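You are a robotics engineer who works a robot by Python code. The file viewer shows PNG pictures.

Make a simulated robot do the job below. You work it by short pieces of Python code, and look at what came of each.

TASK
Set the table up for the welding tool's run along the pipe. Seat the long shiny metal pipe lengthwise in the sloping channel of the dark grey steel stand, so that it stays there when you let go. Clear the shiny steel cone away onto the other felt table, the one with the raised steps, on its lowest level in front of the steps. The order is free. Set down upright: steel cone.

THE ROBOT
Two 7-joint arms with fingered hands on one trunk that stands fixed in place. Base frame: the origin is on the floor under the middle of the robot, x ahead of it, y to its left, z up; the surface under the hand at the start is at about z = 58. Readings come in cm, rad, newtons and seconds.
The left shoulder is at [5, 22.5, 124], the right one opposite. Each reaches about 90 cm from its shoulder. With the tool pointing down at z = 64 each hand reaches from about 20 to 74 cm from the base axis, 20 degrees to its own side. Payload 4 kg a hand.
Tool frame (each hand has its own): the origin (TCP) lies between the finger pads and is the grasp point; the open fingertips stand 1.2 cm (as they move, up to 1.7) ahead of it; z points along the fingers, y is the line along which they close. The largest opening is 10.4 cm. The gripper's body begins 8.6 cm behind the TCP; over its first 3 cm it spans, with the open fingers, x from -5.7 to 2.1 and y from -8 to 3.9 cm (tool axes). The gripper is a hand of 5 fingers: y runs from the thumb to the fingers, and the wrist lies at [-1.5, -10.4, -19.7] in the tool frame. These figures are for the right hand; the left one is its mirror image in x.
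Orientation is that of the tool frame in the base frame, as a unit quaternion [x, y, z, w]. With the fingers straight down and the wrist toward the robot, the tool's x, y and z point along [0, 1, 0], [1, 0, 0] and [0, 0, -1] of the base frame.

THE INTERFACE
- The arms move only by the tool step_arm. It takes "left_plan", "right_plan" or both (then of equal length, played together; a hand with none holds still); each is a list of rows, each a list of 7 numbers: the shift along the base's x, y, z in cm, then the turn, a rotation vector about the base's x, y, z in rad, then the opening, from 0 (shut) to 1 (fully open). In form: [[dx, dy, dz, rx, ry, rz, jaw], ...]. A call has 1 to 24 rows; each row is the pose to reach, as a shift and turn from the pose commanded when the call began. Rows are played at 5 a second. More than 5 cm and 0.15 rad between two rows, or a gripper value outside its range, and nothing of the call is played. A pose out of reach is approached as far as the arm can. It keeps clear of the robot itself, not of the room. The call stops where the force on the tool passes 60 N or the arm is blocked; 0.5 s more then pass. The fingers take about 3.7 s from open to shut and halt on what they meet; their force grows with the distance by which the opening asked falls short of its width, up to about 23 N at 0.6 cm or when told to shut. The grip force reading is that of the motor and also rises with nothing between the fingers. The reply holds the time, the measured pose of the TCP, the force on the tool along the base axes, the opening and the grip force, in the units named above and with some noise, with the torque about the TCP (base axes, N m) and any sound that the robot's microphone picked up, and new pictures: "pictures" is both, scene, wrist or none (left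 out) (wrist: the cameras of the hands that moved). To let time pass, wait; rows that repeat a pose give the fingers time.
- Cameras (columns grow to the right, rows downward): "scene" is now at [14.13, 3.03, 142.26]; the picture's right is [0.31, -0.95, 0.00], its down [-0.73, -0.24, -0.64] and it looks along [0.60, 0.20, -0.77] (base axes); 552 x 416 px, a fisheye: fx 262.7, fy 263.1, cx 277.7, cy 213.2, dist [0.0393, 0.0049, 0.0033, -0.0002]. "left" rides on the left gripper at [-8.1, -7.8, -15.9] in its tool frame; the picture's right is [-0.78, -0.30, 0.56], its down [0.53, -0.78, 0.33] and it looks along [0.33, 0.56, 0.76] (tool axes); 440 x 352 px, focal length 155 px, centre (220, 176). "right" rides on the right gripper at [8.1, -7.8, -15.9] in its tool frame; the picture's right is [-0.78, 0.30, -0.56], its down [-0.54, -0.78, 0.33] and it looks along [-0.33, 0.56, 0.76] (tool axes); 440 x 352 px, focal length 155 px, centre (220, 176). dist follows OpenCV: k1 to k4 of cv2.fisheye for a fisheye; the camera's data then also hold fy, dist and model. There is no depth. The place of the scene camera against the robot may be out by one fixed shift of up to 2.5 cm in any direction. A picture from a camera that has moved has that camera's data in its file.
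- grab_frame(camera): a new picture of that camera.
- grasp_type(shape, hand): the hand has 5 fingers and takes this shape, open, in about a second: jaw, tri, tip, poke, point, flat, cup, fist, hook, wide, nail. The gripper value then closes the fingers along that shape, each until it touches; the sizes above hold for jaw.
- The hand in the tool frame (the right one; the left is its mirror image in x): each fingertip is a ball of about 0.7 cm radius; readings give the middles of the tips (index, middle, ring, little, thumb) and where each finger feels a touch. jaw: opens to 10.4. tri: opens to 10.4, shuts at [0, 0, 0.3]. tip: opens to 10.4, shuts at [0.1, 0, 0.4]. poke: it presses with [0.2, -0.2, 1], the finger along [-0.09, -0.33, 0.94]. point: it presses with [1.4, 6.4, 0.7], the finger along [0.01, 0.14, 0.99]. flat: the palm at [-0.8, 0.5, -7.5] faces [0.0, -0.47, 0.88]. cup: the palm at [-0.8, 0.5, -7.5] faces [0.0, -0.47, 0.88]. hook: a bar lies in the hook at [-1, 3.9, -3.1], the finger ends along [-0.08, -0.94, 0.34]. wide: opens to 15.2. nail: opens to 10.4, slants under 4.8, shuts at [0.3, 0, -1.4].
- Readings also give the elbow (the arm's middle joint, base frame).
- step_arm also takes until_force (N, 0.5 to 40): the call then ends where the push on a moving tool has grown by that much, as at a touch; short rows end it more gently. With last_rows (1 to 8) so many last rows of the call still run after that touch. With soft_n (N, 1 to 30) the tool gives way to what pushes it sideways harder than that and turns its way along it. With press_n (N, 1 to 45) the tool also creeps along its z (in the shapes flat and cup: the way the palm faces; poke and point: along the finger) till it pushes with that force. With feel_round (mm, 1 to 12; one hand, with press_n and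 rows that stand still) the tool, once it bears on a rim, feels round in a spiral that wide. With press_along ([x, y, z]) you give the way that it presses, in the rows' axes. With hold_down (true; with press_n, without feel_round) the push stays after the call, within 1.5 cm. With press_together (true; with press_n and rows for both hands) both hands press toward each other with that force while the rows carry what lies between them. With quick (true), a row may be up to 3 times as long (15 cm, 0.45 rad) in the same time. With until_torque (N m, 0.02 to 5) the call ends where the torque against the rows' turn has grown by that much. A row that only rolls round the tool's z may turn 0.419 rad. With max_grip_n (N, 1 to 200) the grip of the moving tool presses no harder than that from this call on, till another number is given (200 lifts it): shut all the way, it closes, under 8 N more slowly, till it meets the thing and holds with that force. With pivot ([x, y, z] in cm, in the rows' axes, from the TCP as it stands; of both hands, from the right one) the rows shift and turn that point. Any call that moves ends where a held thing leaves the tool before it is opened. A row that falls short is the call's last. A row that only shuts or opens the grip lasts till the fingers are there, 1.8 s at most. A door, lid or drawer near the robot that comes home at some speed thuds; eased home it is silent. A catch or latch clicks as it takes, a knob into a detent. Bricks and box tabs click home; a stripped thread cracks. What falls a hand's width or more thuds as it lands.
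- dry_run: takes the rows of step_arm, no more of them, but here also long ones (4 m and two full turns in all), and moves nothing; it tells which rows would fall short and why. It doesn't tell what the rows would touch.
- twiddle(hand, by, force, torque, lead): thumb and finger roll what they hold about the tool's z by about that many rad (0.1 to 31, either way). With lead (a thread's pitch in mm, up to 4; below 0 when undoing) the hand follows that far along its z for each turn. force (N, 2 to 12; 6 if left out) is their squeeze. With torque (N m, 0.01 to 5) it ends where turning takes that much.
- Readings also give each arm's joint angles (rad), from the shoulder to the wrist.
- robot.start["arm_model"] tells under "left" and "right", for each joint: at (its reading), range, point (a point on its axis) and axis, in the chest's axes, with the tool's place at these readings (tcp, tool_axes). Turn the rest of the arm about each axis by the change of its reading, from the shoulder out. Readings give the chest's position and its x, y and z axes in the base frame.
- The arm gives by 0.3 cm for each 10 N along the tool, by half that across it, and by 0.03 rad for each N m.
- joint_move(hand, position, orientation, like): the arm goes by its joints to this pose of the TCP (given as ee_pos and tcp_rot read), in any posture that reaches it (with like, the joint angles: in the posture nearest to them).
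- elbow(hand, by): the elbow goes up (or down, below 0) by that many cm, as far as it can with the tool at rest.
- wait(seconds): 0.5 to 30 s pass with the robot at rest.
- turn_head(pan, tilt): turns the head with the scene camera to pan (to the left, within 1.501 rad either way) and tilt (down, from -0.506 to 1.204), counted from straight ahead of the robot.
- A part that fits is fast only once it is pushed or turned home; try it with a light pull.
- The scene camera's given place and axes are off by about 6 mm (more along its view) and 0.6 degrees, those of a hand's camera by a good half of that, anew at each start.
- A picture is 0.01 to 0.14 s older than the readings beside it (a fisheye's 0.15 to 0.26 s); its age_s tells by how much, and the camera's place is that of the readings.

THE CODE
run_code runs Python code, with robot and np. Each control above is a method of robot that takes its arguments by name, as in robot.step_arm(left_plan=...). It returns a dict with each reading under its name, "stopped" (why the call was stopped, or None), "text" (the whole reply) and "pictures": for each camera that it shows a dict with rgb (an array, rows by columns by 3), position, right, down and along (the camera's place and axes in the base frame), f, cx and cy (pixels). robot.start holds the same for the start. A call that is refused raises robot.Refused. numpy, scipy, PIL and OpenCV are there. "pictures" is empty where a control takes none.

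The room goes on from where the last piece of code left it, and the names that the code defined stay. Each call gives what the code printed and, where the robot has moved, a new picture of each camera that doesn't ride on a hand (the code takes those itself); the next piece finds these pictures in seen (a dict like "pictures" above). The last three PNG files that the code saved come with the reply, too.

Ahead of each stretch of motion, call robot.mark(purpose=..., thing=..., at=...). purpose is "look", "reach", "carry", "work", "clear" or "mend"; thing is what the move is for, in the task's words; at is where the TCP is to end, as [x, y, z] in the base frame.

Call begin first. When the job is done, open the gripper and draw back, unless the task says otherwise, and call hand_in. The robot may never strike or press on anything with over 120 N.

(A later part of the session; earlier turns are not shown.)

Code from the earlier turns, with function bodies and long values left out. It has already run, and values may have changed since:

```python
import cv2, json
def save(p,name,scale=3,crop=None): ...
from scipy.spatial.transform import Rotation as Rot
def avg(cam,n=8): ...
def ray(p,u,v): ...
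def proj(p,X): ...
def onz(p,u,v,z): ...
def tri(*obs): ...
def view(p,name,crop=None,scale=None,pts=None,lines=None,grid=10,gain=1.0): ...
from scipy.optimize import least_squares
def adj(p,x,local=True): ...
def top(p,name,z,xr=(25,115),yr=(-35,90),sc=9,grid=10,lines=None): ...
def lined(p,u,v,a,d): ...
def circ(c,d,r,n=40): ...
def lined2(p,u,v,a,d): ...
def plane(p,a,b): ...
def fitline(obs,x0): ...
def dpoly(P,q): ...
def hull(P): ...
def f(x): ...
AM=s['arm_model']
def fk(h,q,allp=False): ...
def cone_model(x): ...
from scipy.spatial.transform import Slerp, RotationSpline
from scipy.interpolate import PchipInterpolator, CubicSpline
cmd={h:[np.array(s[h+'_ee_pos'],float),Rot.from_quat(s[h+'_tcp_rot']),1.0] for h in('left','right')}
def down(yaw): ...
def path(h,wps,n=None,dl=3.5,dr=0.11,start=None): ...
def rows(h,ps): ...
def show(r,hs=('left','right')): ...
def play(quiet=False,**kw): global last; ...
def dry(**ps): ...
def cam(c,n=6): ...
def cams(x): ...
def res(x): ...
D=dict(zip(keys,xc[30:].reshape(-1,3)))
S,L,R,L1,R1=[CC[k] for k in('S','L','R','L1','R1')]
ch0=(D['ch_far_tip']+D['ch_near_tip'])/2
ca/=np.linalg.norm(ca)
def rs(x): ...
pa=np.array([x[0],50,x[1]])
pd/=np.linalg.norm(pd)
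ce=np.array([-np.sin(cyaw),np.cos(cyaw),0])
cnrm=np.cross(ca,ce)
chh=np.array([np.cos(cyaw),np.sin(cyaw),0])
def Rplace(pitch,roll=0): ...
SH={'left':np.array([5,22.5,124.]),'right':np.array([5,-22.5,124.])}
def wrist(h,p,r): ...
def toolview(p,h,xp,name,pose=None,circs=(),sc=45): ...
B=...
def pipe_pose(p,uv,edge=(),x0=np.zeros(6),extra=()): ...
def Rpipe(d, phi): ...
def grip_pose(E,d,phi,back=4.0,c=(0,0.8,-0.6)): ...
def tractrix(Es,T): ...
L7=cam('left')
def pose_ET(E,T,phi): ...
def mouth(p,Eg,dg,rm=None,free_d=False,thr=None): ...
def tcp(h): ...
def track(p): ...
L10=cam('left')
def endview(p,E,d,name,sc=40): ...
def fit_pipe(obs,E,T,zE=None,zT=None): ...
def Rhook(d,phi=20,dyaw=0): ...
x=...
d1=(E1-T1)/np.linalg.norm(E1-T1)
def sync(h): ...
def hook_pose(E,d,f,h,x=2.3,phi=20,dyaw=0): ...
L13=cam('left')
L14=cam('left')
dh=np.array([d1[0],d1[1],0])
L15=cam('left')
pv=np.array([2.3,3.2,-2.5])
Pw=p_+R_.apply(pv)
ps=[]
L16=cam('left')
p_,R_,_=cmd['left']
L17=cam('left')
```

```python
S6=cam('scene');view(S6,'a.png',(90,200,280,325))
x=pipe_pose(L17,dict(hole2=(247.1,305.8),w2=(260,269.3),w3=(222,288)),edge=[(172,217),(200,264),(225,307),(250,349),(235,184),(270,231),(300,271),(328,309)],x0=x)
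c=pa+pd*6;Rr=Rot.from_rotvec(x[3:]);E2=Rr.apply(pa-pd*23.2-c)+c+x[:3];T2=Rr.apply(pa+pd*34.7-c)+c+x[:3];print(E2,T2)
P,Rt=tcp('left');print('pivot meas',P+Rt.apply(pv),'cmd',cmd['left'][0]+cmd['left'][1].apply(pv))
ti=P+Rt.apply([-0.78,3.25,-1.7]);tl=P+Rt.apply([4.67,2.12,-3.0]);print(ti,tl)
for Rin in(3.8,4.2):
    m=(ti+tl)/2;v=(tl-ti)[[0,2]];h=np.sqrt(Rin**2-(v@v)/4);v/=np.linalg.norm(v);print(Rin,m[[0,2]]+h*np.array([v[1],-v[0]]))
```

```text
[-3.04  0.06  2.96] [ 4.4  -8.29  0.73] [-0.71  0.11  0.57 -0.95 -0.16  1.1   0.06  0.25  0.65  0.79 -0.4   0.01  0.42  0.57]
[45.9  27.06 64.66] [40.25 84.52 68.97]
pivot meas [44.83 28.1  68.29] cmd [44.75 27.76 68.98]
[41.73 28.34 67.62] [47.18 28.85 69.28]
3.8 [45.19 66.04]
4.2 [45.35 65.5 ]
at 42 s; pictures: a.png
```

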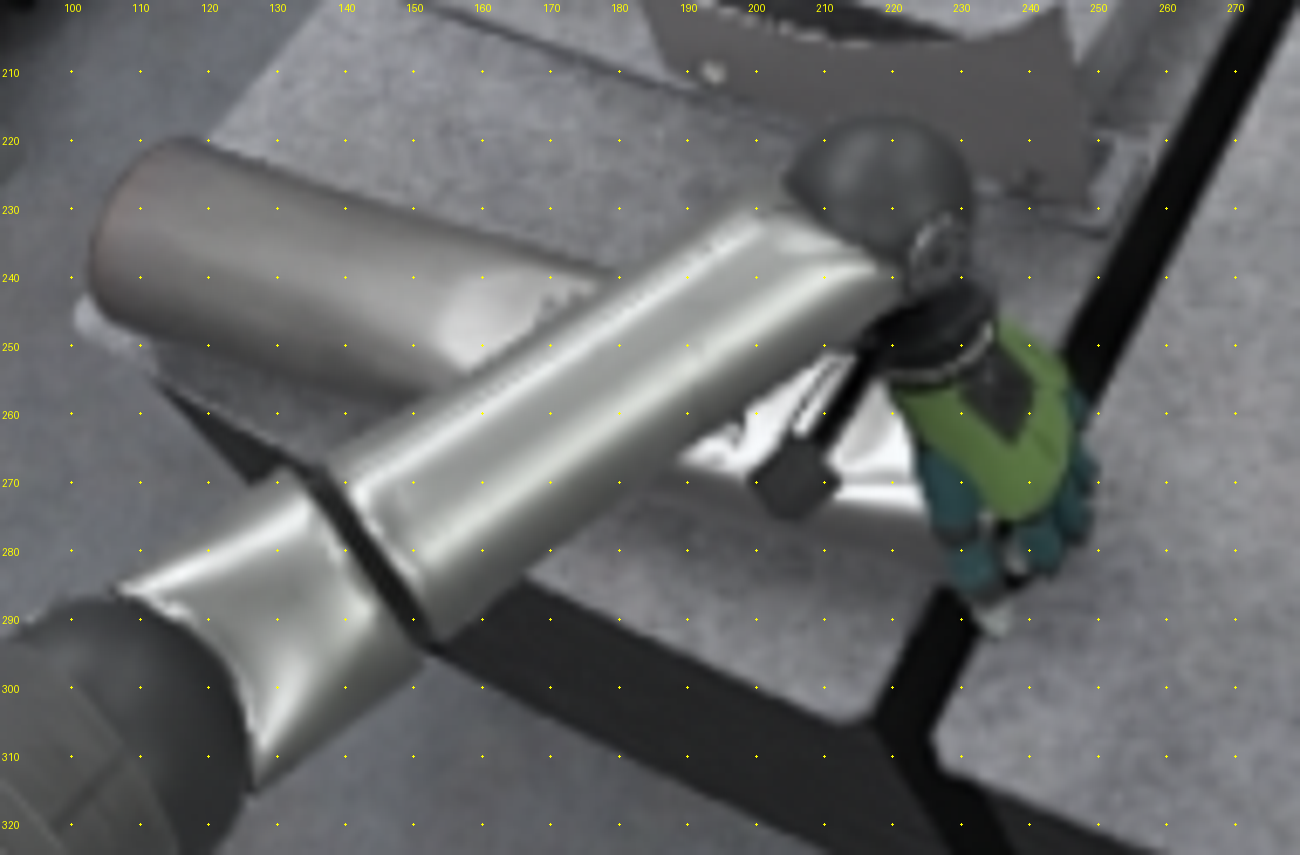

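```python
cP=pa+pd*6;EM=pa-pd*23.2;TM=pa+pd*34.8;EM[2]=63.4
def model(x):
    Rr=Rot.from_rotvec(x[3:]);return lambda Q:Rr.apply(np.array(Q)-cP)+cP+x[:3]
def pipe_fit(feats=(),edges=(),x0=np.zeros(6),zT=64.2,Tp=None,wT=1,endT=(),endE=()):
    def f(x):
        m=model(x);r=[];E,T=m(EM),m(TM);d=(T-E)/np.linalg.norm(T-E)
        for p,uv in feats: r+=list(np.ravel([proj(p,m(B[k]))[0]-uv[k] for k in uv]))
        for q,Ed in edges:
            for u,v in Ed:
                e,t=lined2(q,u,v,E,d);r.append((abs(e)-5.06-0.0143*t)*3)
        for cc,rr,ee in((T,5.85,endT),(E,4.7,endE)):
            for q,Ed in ee:
                Pq=hull(proj(q,circ(cc,d,rr,90)));r+=[dpoly(Pq,np.array(u)) for u in Ed]
        if zT: r.append((T[2]-zT)*10)
        if Tp is not None: r.append((T[0]-Tp[0])*wT)
        return r
    o=least_squares(f,x0);m=model(o.x);E,T=m(EM),m(TM);d=(E-T)/np.linalg.norm(E-T)
    u=m(B['hole2'])-E;e=np.cross([0,0,1],d);e/=np.linalg.norm(e)
    print('E',E,'T',T,'yaw %.1f roll %.1f'%(np.degrees(np.arctan2(d[1],d[0])),np.degrees(np.arctan2(u@e,u@np.cross(d,e)))),'rms %.2f'%np.sqrt(np.mean(o.fun**2)));return o.x,E,T
xp,E2,T2=pipe_fit([(L17,dict(hole2=(247.1,305.8),w2=(260,269.3),w3=(222,288)))],[(L17,[(172,217),(200,264),(225,307),(250,349),(235,184),(270,231),(300,271),(328,309)]),(S6,[(122,221),(150,230),(178,239),(115,249.5),(145,257.5),(195,273.5),(220,280)])],x0=x,endT=[(S6,[(102.6,236),(105,227),(104,243)])])
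def pipelines(E,T):
    d=(T-E)/np.linalg.norm(T-E);return [circ(E,d,5.0),circ((E+T)/2,d,5.47),circ(T,d,5.85)]
view(S6,'a.png',(90,200,280,325),lines=pipelines(E2,T2),scale=5)
def Lframe(d):
    dh=np.array([d[0],d[1],0]);dh/=np.linalg.norm(dh);return np.c_[dh,np.cross([0,0,1],dh),[0,0,1]]
off=Lframe(E2-T2).T@(cmd['left'][0]+cmd['left'][1].apply(pv)-E2);print('cmd pivot from E (fwd,far,up)',off)
def hk(E,T,ph):
    d=(E-T)/np.linalg.norm(E-T);Rn=Rhook(d,ph);return (E+Lframe(d)@off-Rn.apply(pv),Rn,1.0)
for se in(6,7.5,9):
    Ef=ch0+ca*se+[0,0,4.7]
    W_=np.array([E2,[46.5,21,66.6],[53.5,15.5,67.6],Ef+[0,0,2]]);Tt=np.r_[0,np.cumsum(np.linalg.norm(np.diff(W_,axis=0),axis=1))]
    Es=CubicSpline(Tt,W_,bc_type='natural')(np.linspace(0,Tt[-1],25));Ts=tractrix(Es,T2)
    d=(Ef-Ts[-1]);d/=np.linalg.norm(d);q=np.array([65.5,32.5])-Ef[:2]
    PS=[hk(E,T,33) for E,T in zip(Es,Ts)]
    hand=np.array([[-5.02,4.93,-4.21],[-1,7.4,-4],[1,7.4,-4],[4.8,6.5,-5]])
    cl=min(np.linalg.norm((p+Rn.apply(hand))[:,:2]-[42.8,10.3],axis=1).min() for p,Rn,_ in PS)
    print(se,Ef,Ts[-1],np.degrees(np.arctan2(d[1],d[0])),'plate',abs(d[0]*q[1]-d[1]*q[0])-5.4,'sign',cl,[round(np.linalg.norm(wrist('left',*hk(Ef,Ts[-1],ph)[:2])-SH['left']),1) for ph in(20,25,30,33)])
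```

```text
E [45.85 26.92 65.19] T [43.   84.84 64.23] yaw -87.2 roll -10.9 rms 1.12
cmd pivot from E (fwd,far,up) [-0.9  -1.06  3.79]
6 [64.83 11.24 65.8 ] [45.68 65.87 64.23] -70.67600784155674 plate 2.263231430510282 sign 3.435683927852617 [np.float64(65.0), np.float64(65.4), np.float64(66.0), np.float64(66.4)]
7.5 [65.87 10.22 66.18] [46.07 64.59 64.23] -69.99916354652483 plate 1.872575047738823 sign 3.391904307487827 [np.float64(65.7), np.float64(66.2), np.float64(66.8), np.float64(67.2)]
9 [66.9   9.2  66.55] [46.49 63.32 64.23] -69.33916932336878 plate 1.5051973807790855 sign 3.4443236218600606 [np.float64(66.5), np.float64(67.0), np.float64(67.6), np.float64(68.1)]
at 42 s; pictures: a.png
```

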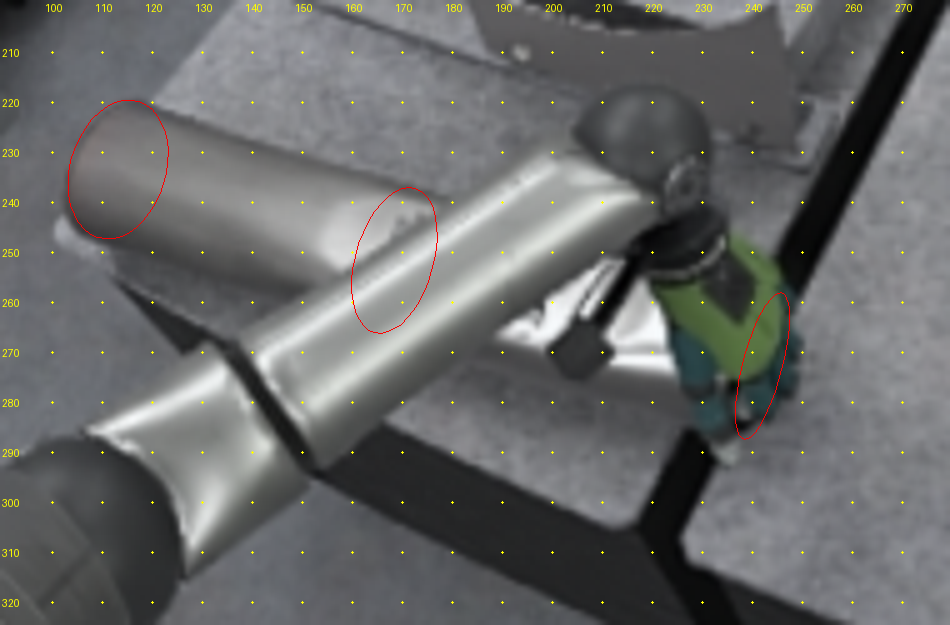

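```python
def hole(p,uv,w=9):
    g=np.asarray(p['rgb'],float).mean(2)
    for it in range(3):
        u0,v0=int(round(uv[0]))-w,int(round(uv[1]))-w;G=g[v0:v0+2*w+1,u0:u0+2*w+1]
        n,lab,st,cen=cv2.connectedComponentsWithStats((G<45).astype(np.uint8))
        k=[i for i in range(1,n) if st[i,4]>12]
        if not k:return None
        i=min(k,key=lambda i:np.linalg.norm(cen[i]-w));uv=cen[i]+[u0,v0]
    return uv
h0=hole(L17,(247,306));print(h0)
Ef=ch0+ca*7.5+[0,0,4.7]
W_=np.array([E2,[47,21.3,66.2],[54,15.7,67.4],Ef+[0,0,2]]);Tt=np.r_[0,np.cumsum(np.linalg.norm(np.diff(W_,axis=0),axis=1))]
Es=CubicSpline(Tt,W_,bc_type='natural')(np.linspace(0,Tt[-1],41));Ts=tractrix(Es,T2)
PS=[hk(E,T,33) for E,T in zip(Es,Ts)]
robot.mark(purpose='carry',thing='long shiny metal pipe',at=list(map(float,PS[-1][0]-[0,0,2])))
ii=1;hc=h0
def pull(n):
    global ii,hc
    r=play(left=PS[ii:ii+n],quiet=True);ii+=n
    p=cam('left',2);hc=hole(p,hc);print(ii,r['stopped'],r['left_ee_pos'],r['left_wrist_force'],hc-h0,r.get('left_touch'));return r['stopped'] is None and hc[1]-h0[1]<4
pull(1) and pull(2)
```

```text
[247. 306.]
2 None [42.56, 31.14, 68.17] [-1.3, 1.7, -11.3] [ 0.41 -1.54] [[-1.26, 3.71, -1.99], None, None, [5.09, 2.43, -3.35], None]
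4 None [42.54, 29.67, 68.43] [0.4, 2.0, -11.8] [ 0.13 -2.79] [[-1.31, 3.8, -1.98], None, None, [5.18, 2.43, -3.34], None]
at 43 s; pictures: scene
```

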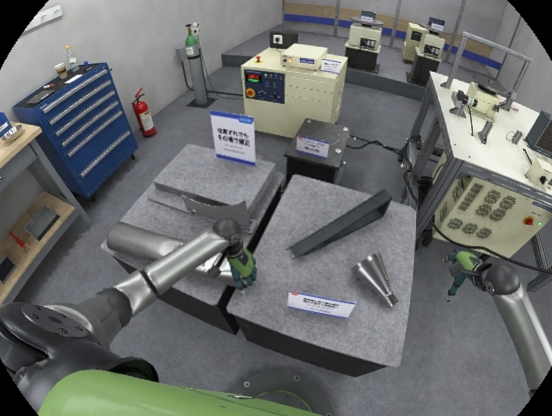

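```python
pull(8) and pull(14) and pull(15)
S7,L18,R2=cam('scene'),cam('left'),cam('right')
ln=pipelines(Es[ii-1],Ts[ii-1])
view(S7,'a.png',(130,190,340,320),lines=ln);view(L18,'b.png',grid=20,scale=2.8,lines=ln)
```

```text
12 None [44.36, 24.68, 69.27] [0.6, 3.3, -10.8] [ 0.76 -3.41] [[-1.27, 3.62, -2.0], None, None, [4.92, 2.38, -3.37], None]
26 None [52.11, 18.89, 70.34] [-1.3, 2.6, -11.5] [ 0.86 -5.39] [[-1.29, 3.58, -1.92], None, None, [5.02, 2.23, -3.39], None]
41 None [60.78, 14.13, 70.97] [-0.9, 3.6, -11.4] [ 1.26 -6.71] [[-1.32, 3.64, -1.87], None, None, [4.98, 2.32, -3.45], None]
at 52 s; pictures: scene, a.png, b.png
```

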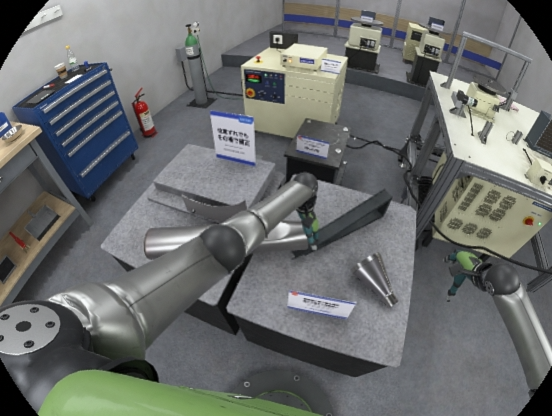

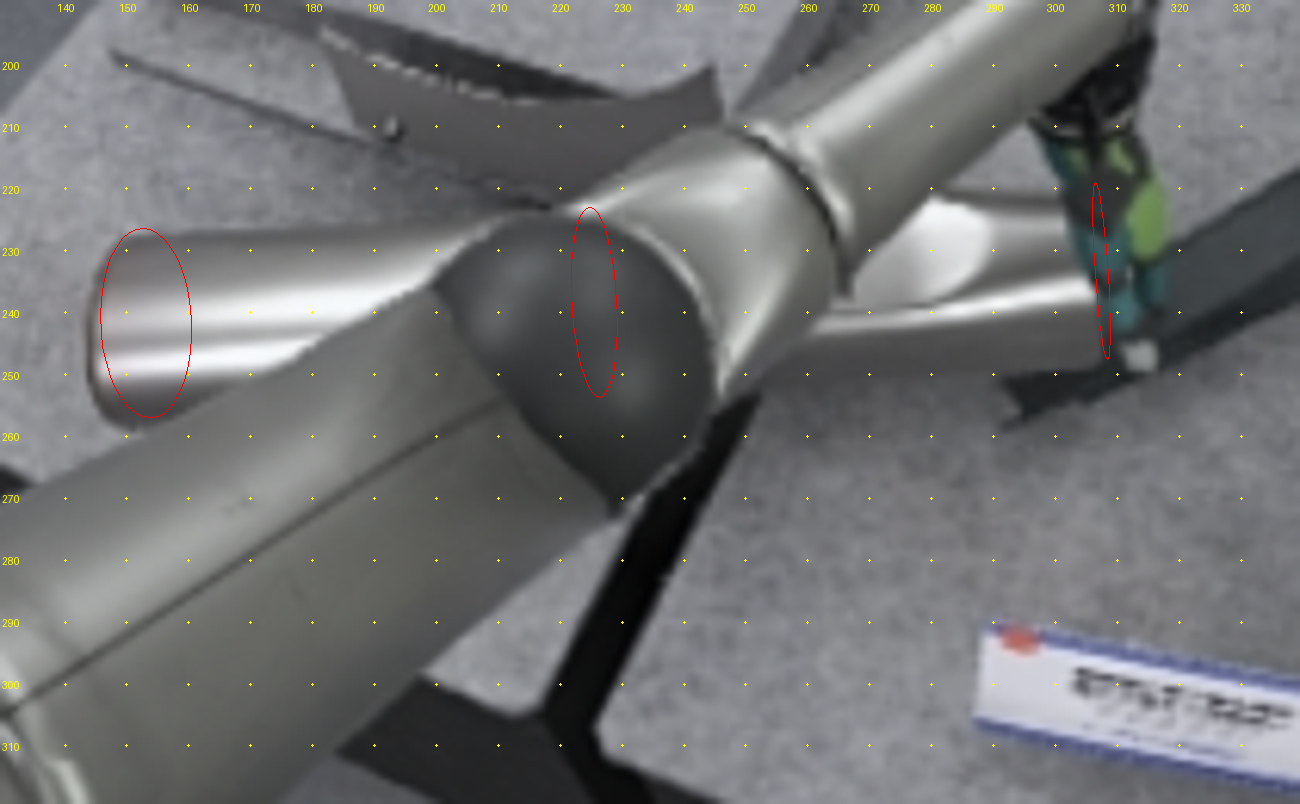

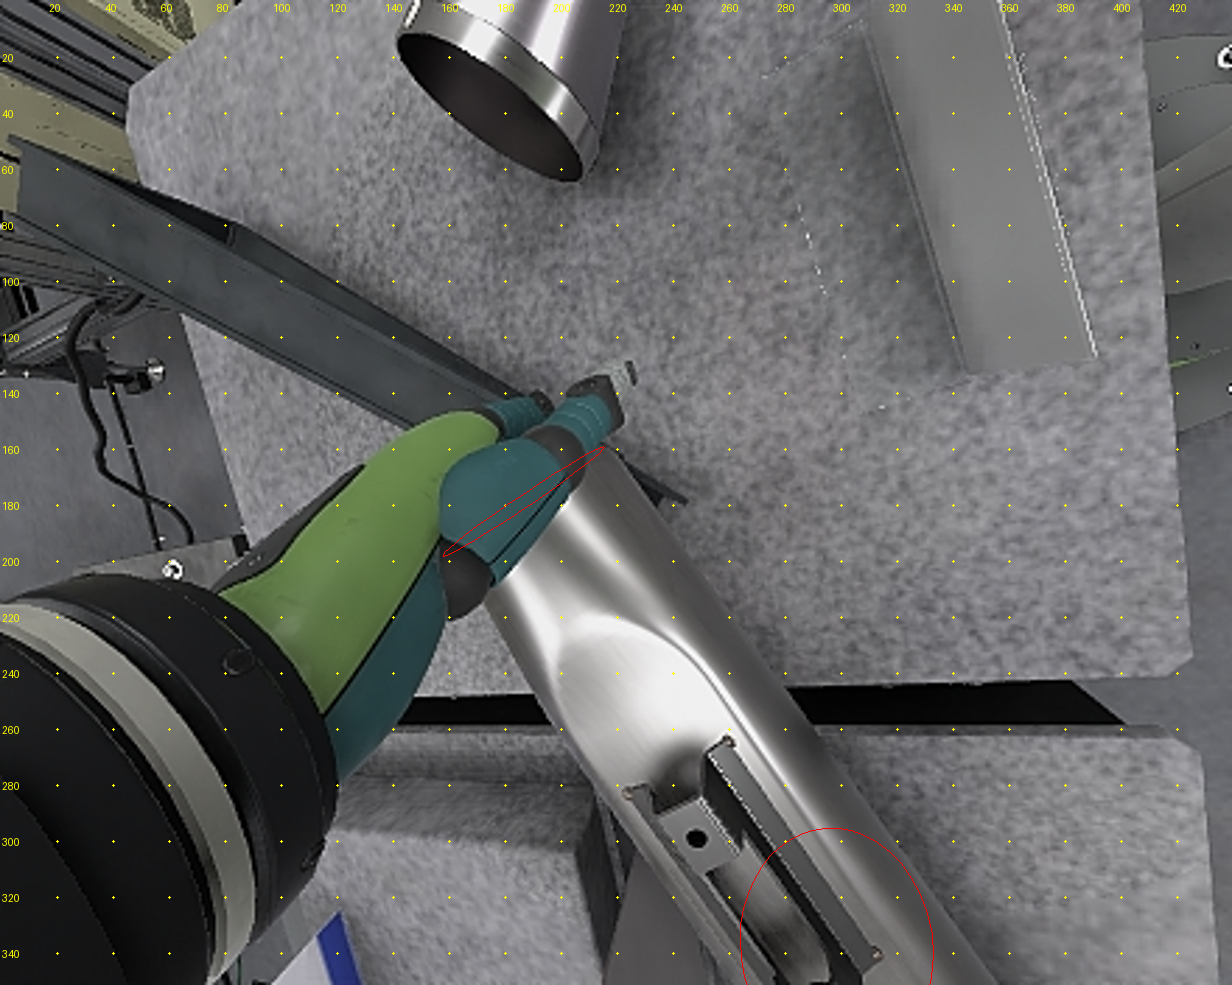

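```python
rails=[np.linspace(D['ch_far_tip'],D['ch_far_top'],20),np.linspace(D['ch_near_tip'],D['ch_near_top'],20)]
def chc(P): 
    v=np.array(P)-ch0;return np.array([v@ca,v@ce,v@cnrm])
def x_from(E,T,roll=-10):
    def fr(E,T):
        d=(E-T)/np.linalg.norm(E-T);e=np.cross([0,0,1],d);e/=np.linalg.norm(e);return np.c_[d,e,np.cross(d,e)]
    Rr=Rot.from_matrix(fr(E,T))*Rot.from_rotvec([-np.radians(roll),0,0])*Rot.from_matrix(fr(EM,TM)).inv()
    return np.r_[E-Rr.apply(EM-cP)-cP,Rr.as_rotvec()]
xp,E3,T3=pipe_fit([(L18,dict(hole2=hc,w2=(260,264.3),w3=(224,282.5),w1=(312.8,340)))],[(L18,[(174,213),(200,258),(230,302),(222,164),(250,201),(280,243),(320,299),(352,345)]),(S7,[(155,227.3),(200,225),(280,220.7),(298,220.7),(155,258.7),(255,252),(290,249.7)])],x0=x_from(Es[-1],Ts[-1]),endT=[(S7,[(143.5,243),(145,233),(145.3,254)])])
print(chc(E3))
P,Rt=tcp('left');ti=P+Rt.apply([-0.78,3.25,-1.7]);tl=P+Rt.apply([4.67,2.12,-3.0]);F=Lframe(E3-T3);a_,b_=F.T@(ti-E3),F.T@(tl-E3);print(a_,b_)
for Rin in(3.8,4.2):
    m=(a_+b_)/2;v=(b_-a_)[1:];h=np.sqrt(Rin**2-(v@v)/4);v/=np.linalg.norm(v);print(Rin,m[1:]+h*np.array([v[1],-v[0]]))
print('tips',tri((L7,268.7,47.3),(L10,226,87),(L,395.8,141)),tri((L7,311.5,49.2),(L10,258,91.3),(L18,245,178.5),(L,425,149.2)))
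view(L18,'b.png',(0,30,280,200),lines=rails+pipelines(E3,T3),gain=1.5)
view(R2,'r.png',(0,0,220,120),lines=rails+pipelines(E3,T3))
view(S7,'a.png',(260,180,400,280),lines=rails+pipelines(E3,T3),gain=1.4)
```

```text
E [65.65 10.39 67.75] T [45.3  64.59 64.31] yaw -69.4 roll -7.6 rms 0.84
[ 8.8  -0.03  6.15]
[-1.58 -4.04  2.82] [-1.77  1.43  4.47]
3.8 [-0.58  1.24]
4.2 [-0.42  0.69]
tips (array([62.19, 17.08, 59.9 ]), array([0.16, 0.09, 0.07])) (array([58.96, 13.34, 59.24]), array([0.19, 0.04, 0.09, 0.09]))
at 52 s; pictures: b.png, r.png, a.png
```

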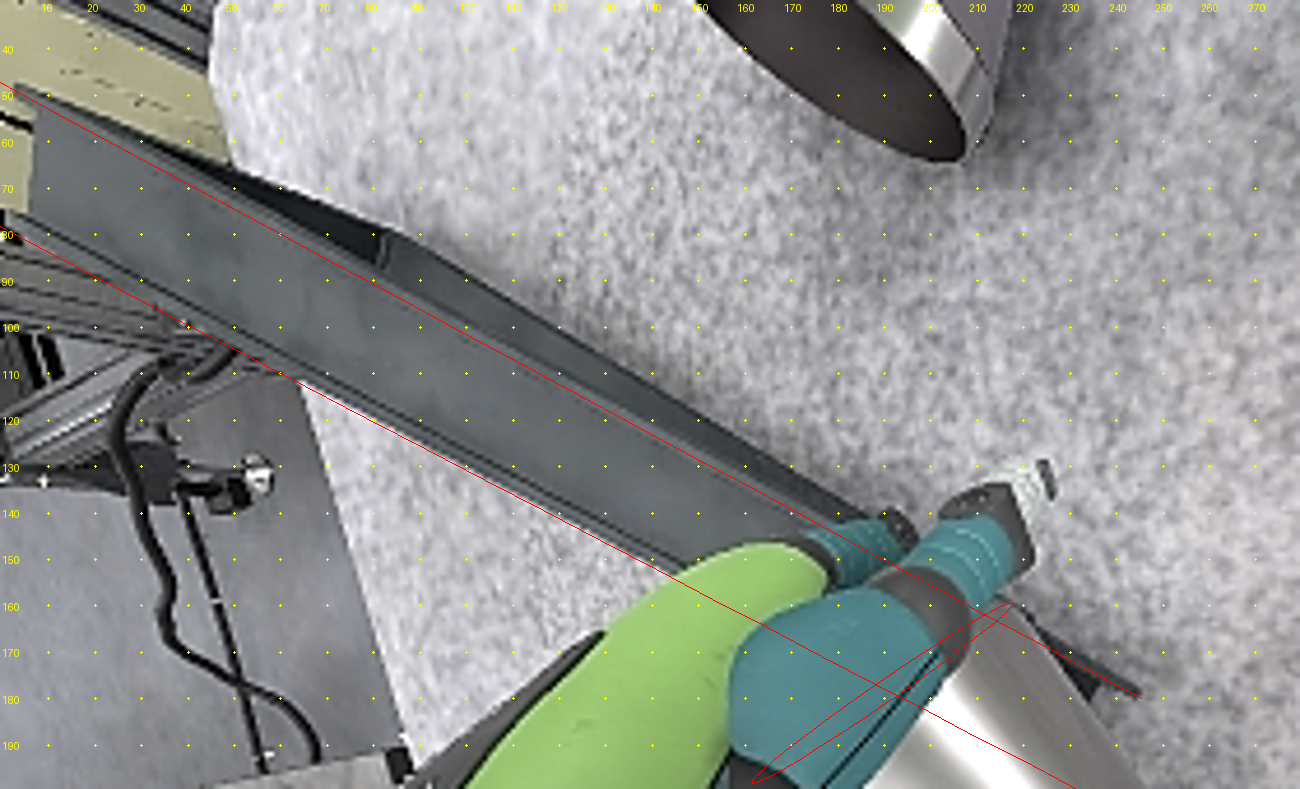

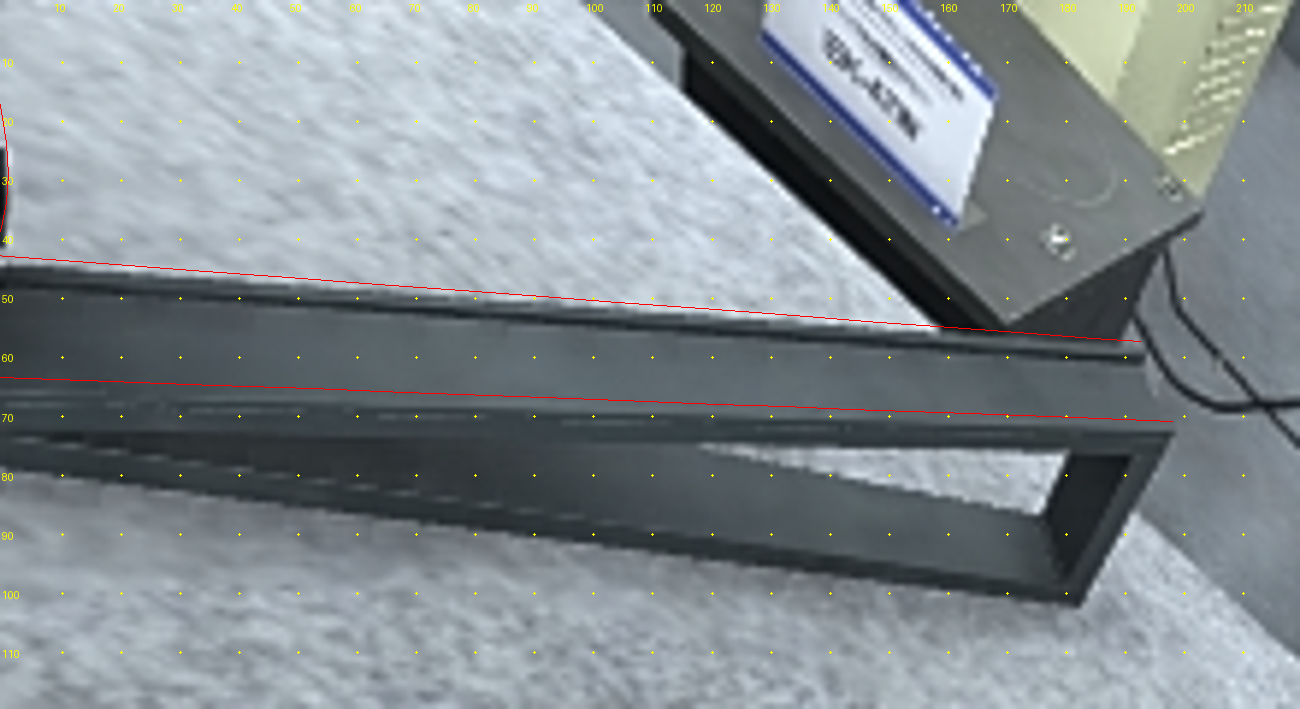

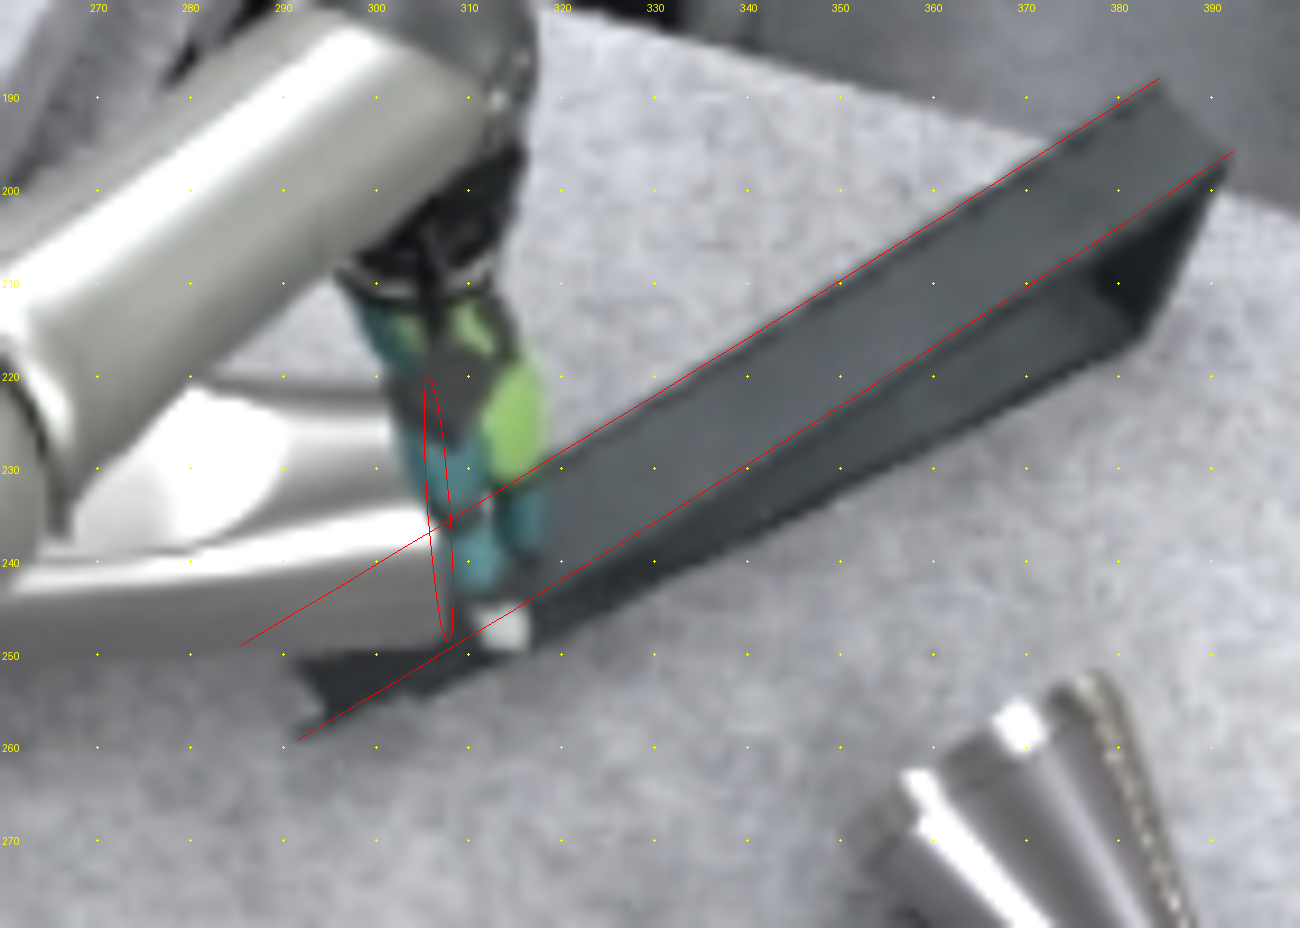

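```python
p_,R_,_=cmd['left'];Pw=p_+R_.apply(pv);dE=(Es[-1]-Ts[-1])/np.linalg.norm(Es[-1]-Ts[-1]);F=Lframe(dE)
def hp_(v,ph):
    Rn=Rhook(dE,ph);return (Pw+F@np.array(v)-Rn.apply(pv),Rn,1.0)
r=play(left=[hp_([0,-.1,-.5],32),hp_([0,-.2,-1.0],31),hp_([0,-.25,-1.4],30),hp_([0,-.25,-1.8],29),hp_([0,-.25,-2.2],27.5),hp_([0,-.25,-2.6],26)])
S8,L19=cam('scene'),cam('left');print(hole(L19,hc),proj(L19,model(xp)(B['hole2'])))
view(L19,'b.png',(150,120,360,352),lines=rails)
```

```text
t 53.8 stopped: None
   left_ee_pos: [61.11, 13.45, 68.4]
   left_tcp_rot: [0.959, 0.171, -0.041, -0.223]
   left_wrist_force: [-0.8, -2.0, -1.1]
   left_ft_torque: [0.08, 0.09, -0.12]
   left_grip_width: 3.95
   left_finger_force: 0.1
   left_shape: hook
   left_fingertips: [[-0.95, 3.25, -1.66], [1.03, 3.64, -1.1], [2.89, 3.09, -1.57], [4.89, 1.83, -3.09], [-5.02, 4.93, -4.21]]
   left_touch: [[-1.36, 3.6, -1.99], -, -, [5.69, 2.78, -3.72], -]
   left_joint angles: [0.831, 0.021, -0.581, 0.524, 0.618, -1.18, -1.004]
   left_elbow: [32.08, 22.45, 101.62]
   left joints allow a turn about the tool's z of: [0.0, -1.92]
[248.77 305.05] [[241.67 342.41]]
at 54 s; pictures: scene, b.png
```

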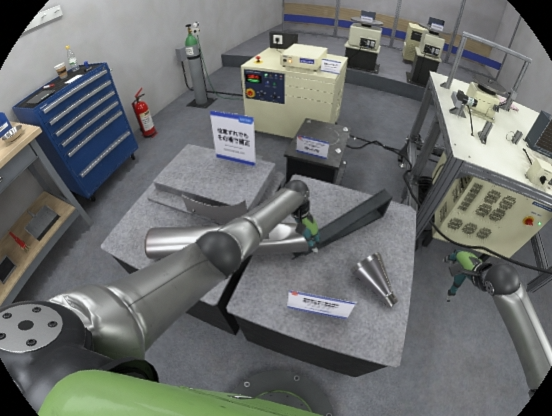

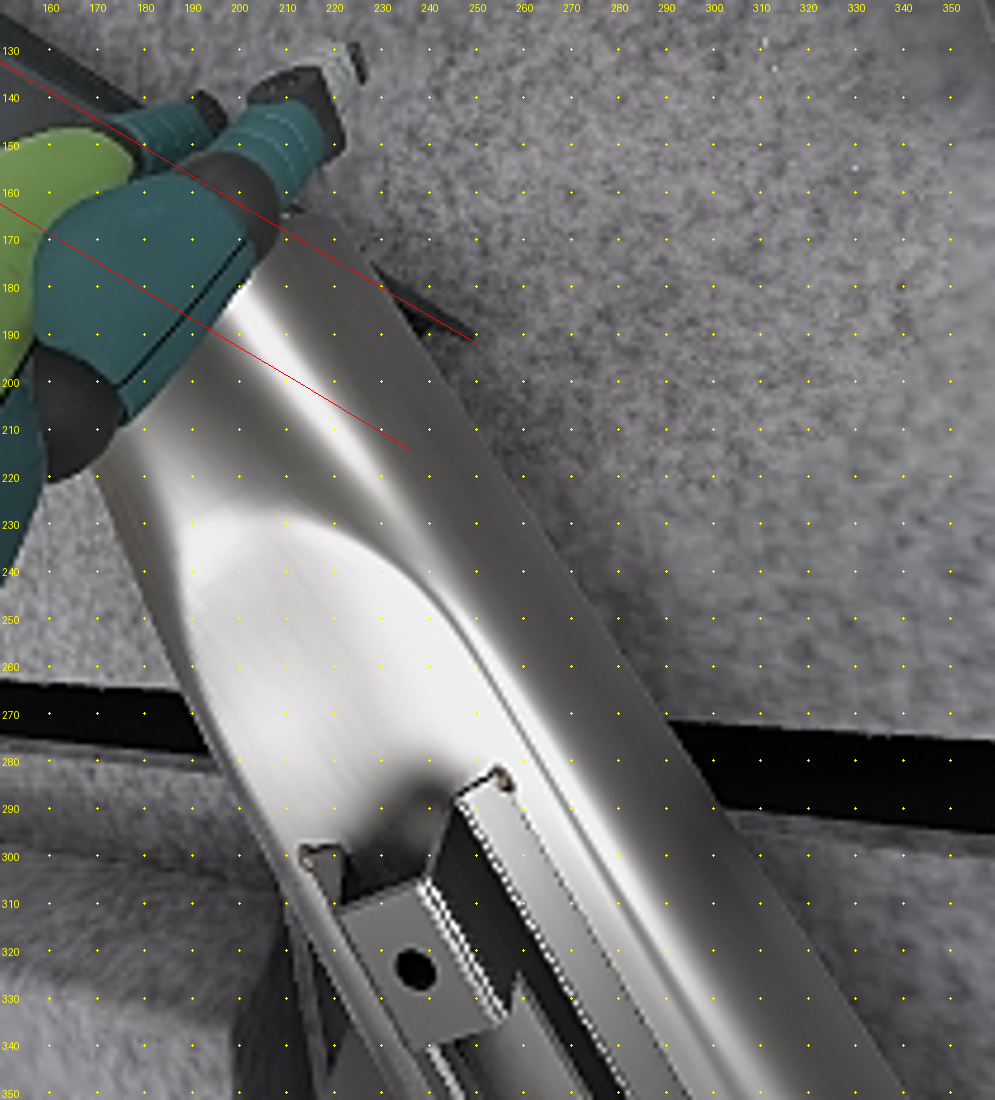

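```python
xp,E4,T4=pipe_fit([(L19,dict(hole2=(237.2,324),w2=(255.8,283.7),w3=(214.2,300.5)))],[(L19,[(171,220),(190,266),(215,322),(230,178),(260,225),(290,271),(335,342)])],x0=xp,Tp=T3,wT=5);print(chc(E4))
r=play(left=[hp_([.2,-.35,-2.9],24.5),hp_([.4,-.4,-3.3],23)])
S8,L20=cam('scene'),cam('left');print(proj(L20,model(xp)([B['hole2'],B['w2'],B['w3']])))
view(L20,'b.png',(150,120,360,352),lines=rails)
```

```text
E [65.93  9.7  66.72] T [45.41 63.89 64.21] yaw -69.3 roll -6.3 rms 0.77
[ 9.2  -0.32  4.98]
t 54.7 stopped: None
   left_ee_pos: [61.03, 13.13, 67.51]
   left_tcp_rot: [0.965, 0.173, -0.036, -0.194]
   left_wrist_force: [0.4, -0.2, -0.5]
   left_ft_torque: [-0.02, -0.04, 0.03]
   left_grip_width: 3.97
   left_finger_force: 0.0
   left_shape: hook
   left_fingertips: [[-0.84, 3.44, -1.77], [1.03, 3.64, -1.1], [2.89, 3.09, -1.57], [5.0, 2.15, -2.94], [-5.02, 4.93, -4.21]]
   left_touch: [[-1.55, 3.49, -1.82], -, -, -, -]
   left_joint angles: [0.803, 0.033, -0.553, 0.541, 0.651, -1.147, -1.038]
   left_elbow: [31.42, 22.73, 101.11]
   left joints allow a turn about the tool's z of: [0.0, -1.92]
[[229.37 339.33]
 [251.1  294.17]
 [206.84 311.6 ]]
at 55 s; pictures: scene, b.png
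```

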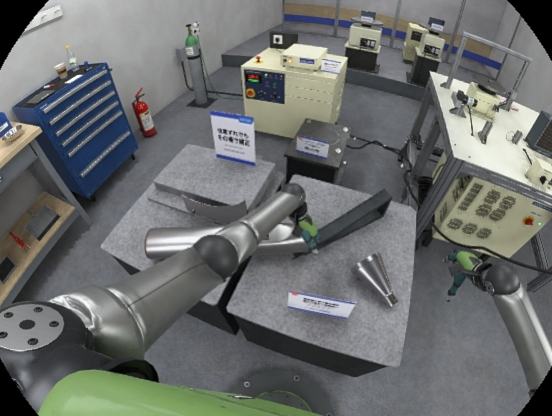

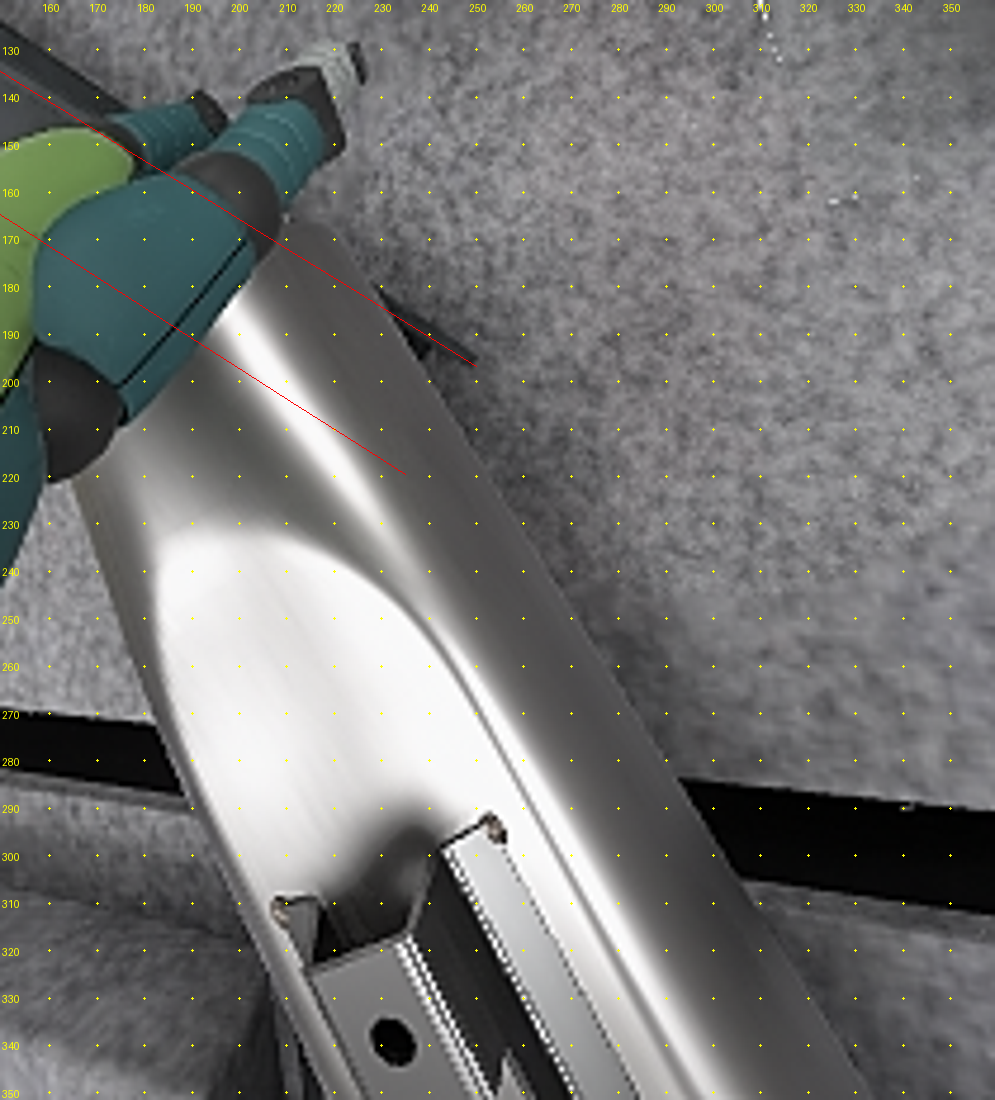

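```python
mt=np.array([1.95,2.7,-2.35])
def Rwide(d,phi,rho=15):
    dh=Lframe(d)[:,0];return Rot.from_rotvec(dh*np.radians(rho))*Rhook(-dh,phi)
def wk(T,d,ins,up,phi,rho=15,lat=0):
    Rn=Rwide(d,phi,rho);return (T+Lframe(d)@np.array([ins,lat,up])-Rn.apply(mt),Rn,1.0)
d4=(E4-T4)/np.linalg.norm(E4-T4);T4=np.array([45.35,64.3,64.25])
Rn=Rwide(d4,15);print(Rn.apply([[-0.78,3.25,-1.7],[4.67,2.12,-3.0]]))
for ph in(10,15,20,25):print(ph,np.linalg.norm(wrist('left',*wk(T4,d4,-2.2,2.7,ph)[:2])-SH['left']))
out=[hp_([.9,-.25,-3.5],21),hp_([1.8,-.25,-3.55],18),hp_([2.8,-.25,-3.5],15),hp_([3.8,-.25,-3.1],13),hp_([4.3,-.25,-1.5],13),hp_([4.3,-.5,1],13)]
hov=wk(T4,d4,-2.5,10.5,15)
sl=Slerp([0,.5,1],Rot.concatenate([out[-1][1],Rhook(d4,10,90),hov[1]]))
go=path('left',[(out[-1][0]+[-1.5,1,5.5],sl(.05),1),([53,24,80],sl(.3),1),([48.5,37,80],sl(.5),1),([47.5,53,77.5],sl(.82),1),hov],start=out[-1],dr=.115)
print(len(go));dry(left=out+go[1::2])
```

```text
[[-0.76  3.54  0.98]
 [-5.79  0.83  1.06]]
10 63.67825722165905
15 63.559176629263156
20 63.632094106763894
25 63.895800005659716
28
left hand would fall short: row 20 (row 20: joint 7 at its end (1 is at the shoulder); short by 0.8 cm and 1.344 rad; another posture of the arm reaches the last pose)
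left fingertips at the last pose, as now bent (base frame): [[47.1, 68.0, 74.4], [45.5, 67.7, 73.3], [43.8, 66.5, 73.4], [42.0, 65.2, 74.5], [49.6, 71.3, 77.5]]
at 55 s; pictures: scene
```

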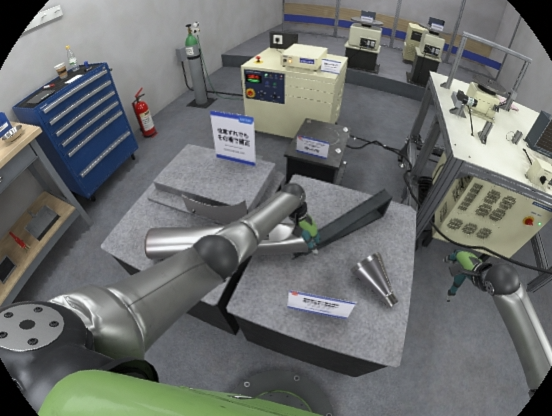

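```python
def ik(h,p,Rr,q0,w=0.02,fix=None):
    rg=np.array(AM[h]['range']);q0=np.clip(q0,rg[:,0]+1e-3,rg[:,1]-1e-3)
    def f(q):
        P,Rt=fk(h,q);r=np.r_[P-p,20*(Rot.from_matrix(Rt)*Rr.inv()).as_rotvec(),w*(q-q0)]
        return r if fix is None else np.r_[r,(q[fix[0]]-fix[1])]
    o=least_squares(f,q0,bounds=(rg[:,0],rg[:,1]),max_nfev=60);return o.x,np.linalg.norm(o.fun[:6])
def Eon(T):
    from scipy.optimize import brentq
    g=lambda s_:np.linalg.norm(ch0+ca*s_+cnrm*4.95-ce*.25-T)-58
    s_=brentq(g,-5,70);return ch0+ca*s_+cnrm*4.95-ce*.25
def Tline(sh,lat=0,z=65.5):
    P=ch0+chh*sh+ce*(lat-.25);P[2]=z;return P
print((T4-ch0)@chh,(T4-ch0)@ce)
for T in(T4,Tline(-45,12),Tline(-38,2),Tline(-20),Tline(-5)):
    E=Eon(T);d=(E-T)/58;p,Rn,_=wk(T,d,2,3.6,20);print(T,chc(E)[0],np.linalg.norm(wrist('left',p,Rn)-SH['left']))
    for q3 in(-1.2,-.6,0,.6):
        for q0 in([.3,.3,q3,1,-1,-1,1],[.3,.3,q3,1,2,1,-2]):
            q,e=ik('left',p,Rn,np.array(q0),fix=(2,q3))
            if e<.3:print('    ',q,round(e,2))
```

```text
-45.316953760823644 24.10611445058607
[45.35 64.3  64.25] 8.776482872342953 61.853025155353
     [ 0.63  1.01 -1.2   0.99  0.92 -0.84  2.22] 0.0
     [ 0.4   0.27  0.69  0.98  2.86  1.12 -1.84] 0.2
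     [ 0.36  0.88 -0.6   0.99  0.65 -0.98  2.04] 0.0
     [ 0.4   0.27  0.7   0.98  2.86  1.12 -1.84] 0.14
     [ 0.25  0.63  0.    0.99  0.28 -1.11  1.74] 0.0
     [ 0.4   0.26  0.71  0.98  2.86  1.11 -1.85] 0.08
     [ 0.36  0.31  0.6   0.99 -0.19 -1.13  1.36] 0.0
     [ 0.4   0.26  0.71  0.98  2.86  1.11 -1.85] 0.01
[36.9  55.28 65.5 ] 13.352380705742288 52.78140876795086
     [ 0.48  1.15 -1.2   1.49  0.73 -1.07  2.83] 0.0
     [ 0.09  0.1   0.58  1.49  2.86  1.37 -1.5 ] 0.19
     [ 0.1   1.01 -0.6   1.49  0.57 -1.21  2.62] 0.0
     [ 0.1   0.1   0.58  1.49  2.86  1.37 -1.51] 0.12
     [-0.07  0.62  0.    1.49  0.23 -1.38  2.21] 0.0
     [ 0.1   0.1   0.59  1.49  2.86  1.37 -1.52] 0.06
     [ 0.1   0.09  0.6   1.49 -0.28 -1.36  1.61] 0.0
     [ 0.1   0.09  0.6   1.49  2.86  1.36 -1.53] 0.0
[34.86 43.24 65.5 ] 21.719245255653174 48.55259820709766
     [ 0.18  0.9  -0.75  1.67  0.49 -1.47  3.  ] 0.05
     [-0.06  0.1   0.22  1.67  2.86  1.57 -0.99] 0.13
     [ 0.09  0.82 -0.6   1.67  0.41 -1.51  2.92] 0.0
     [-0.06  0.1   0.22  1.67  2.86  1.57 -1.  ] 0.08
     [-0.09  0.34  0.    1.67 -0.05 -1.61  2.39] 0.0
     [-0.06  0.1   0.23  1.67  2.86  1.57 -1.  ] 0.02
     [ 0.09 -0.24  0.6   1.67 -0.58 -1.4   1.78] 0.0
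     [ 0.09 -0.24  0.6   1.67  2.56  1.4  -1.36] 0.0
[46.28 29.18 65.5 ] 39.80998555957271 55.92684708801128
     [ 0.49  0.46 -0.84  1.33  0.36 -1.65  3.  ] 0.03
     [ 0.27  0.07 -0.17  1.33  2.86  1.68 -0.61] 0.07
     [ 0.38  0.34 -0.6   1.33  0.15 -1.7   2.85] 0.0
     [ 0.27  0.06 -0.17  1.33  2.86  1.68 -0.61] 0.03
     [ 0.26 -0.06  0.    1.33 -0.45 -1.63  2.4 ] 0.0
     [ 0.26 -0.06  0.    1.33  2.69  1.63 -0.74] 0.0
     [ 0.34 -0.4   0.5   1.33 -0.89 -1.4   2.11] 0.01
     [ 0.34 -0.4   0.5   1.33  2.25  1.4  -1.03] 0.01
[56.96 18.65 65.5 ] 54.587728711039745 65.91761620606496
     [ 0.87  0.07 -1.12  0.62  0.54 -1.45  3.  ] 0.02
     [ 0.7  -0.13 -0.28  0.63  2.86  1.49 -0.41] 0.06
     [ 0.75 -0.03 -0.6   0.63  0.04 -1.5   2.84] 0.0
     [ 0.71 -0.13 -0.28  0.63  2.86  1.49 -0.41] 0.02
     [ 0.69 -0.21  0.    0.63 -0.55 -1.45  2.65] 0.0
     [ 0.69 -0.21  0.    0.63  2.59  1.45 -0.49] 0.0
     [ 0.75 -0.38  0.6   0.63 -1.1  -1.31  2.52] 0.0
     [ 0.75 -0.38  0.6   0.63  2.04  1.31 -0.63] 0.0
at 55 s; pictures: none, as the robot has not moved
```

```python
robot.mark(purpose='clear',thing='long shiny metal pipe',at=list(map(float,out[-1][0])))
r=play(left=out,quiet=True);print(r['stopped'],r['left_wrist_force'],r.get('left_touch'),r['left_ee_pos'],out[-1][0])
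if r['stopped'] is None and np.linalg.norm(r['left_wrist_force'])<2:
    robot.mark(purpose='reach',thing='long shiny metal pipe',at=list(map(float,wk(T4,d4,2,3.6,15)[0])))
    r=play(left=go)
S9,L21=cam('scene'),cam('left')
view(S9,'a.png',(130,190,340,320),lines=pipelines(E4,T4)+rails);view(L21,'b.png',grid=20,scale=2.8,lines=pipelines(E4,T4))
```

```text
None [1.0, -0.4, 0.7] None [62.31, 9.14, 70.82] [62.14  9.17 71.25]
t 62.9 stopped: None
   left_ee_pos: [47.73, 64.57, 73.44]
   left_tcp_rot: [-0.165, 0.969, -0.103, 0.153]
   left_wrist_force: [-0.5, 0.5, -0.7]
   left_ft_torque: [0.04, -0.01, 0.03]
   left_grip_width: 3.97
   left_finger_force: 0.0
   left_shape: hook
   left_fingertips: [[-0.78, 3.35, -1.75], [1.03, 3.64, -1.1], [2.89, 3.09, -1.57], [4.56, 2.21, -2.94], [-5.02, 4.93, -4.21]]
   left_joint angles: [0.337, 0.384, 0.581, 1.129, -0.19, -1.269, 1.365]
   left_elbow: [17.15, 36.89, 94.43]
   left joints allow a turn about the tool's z of: [1.396, -1.047]
at 63 s; pictures: scene, a.png, b.png
```

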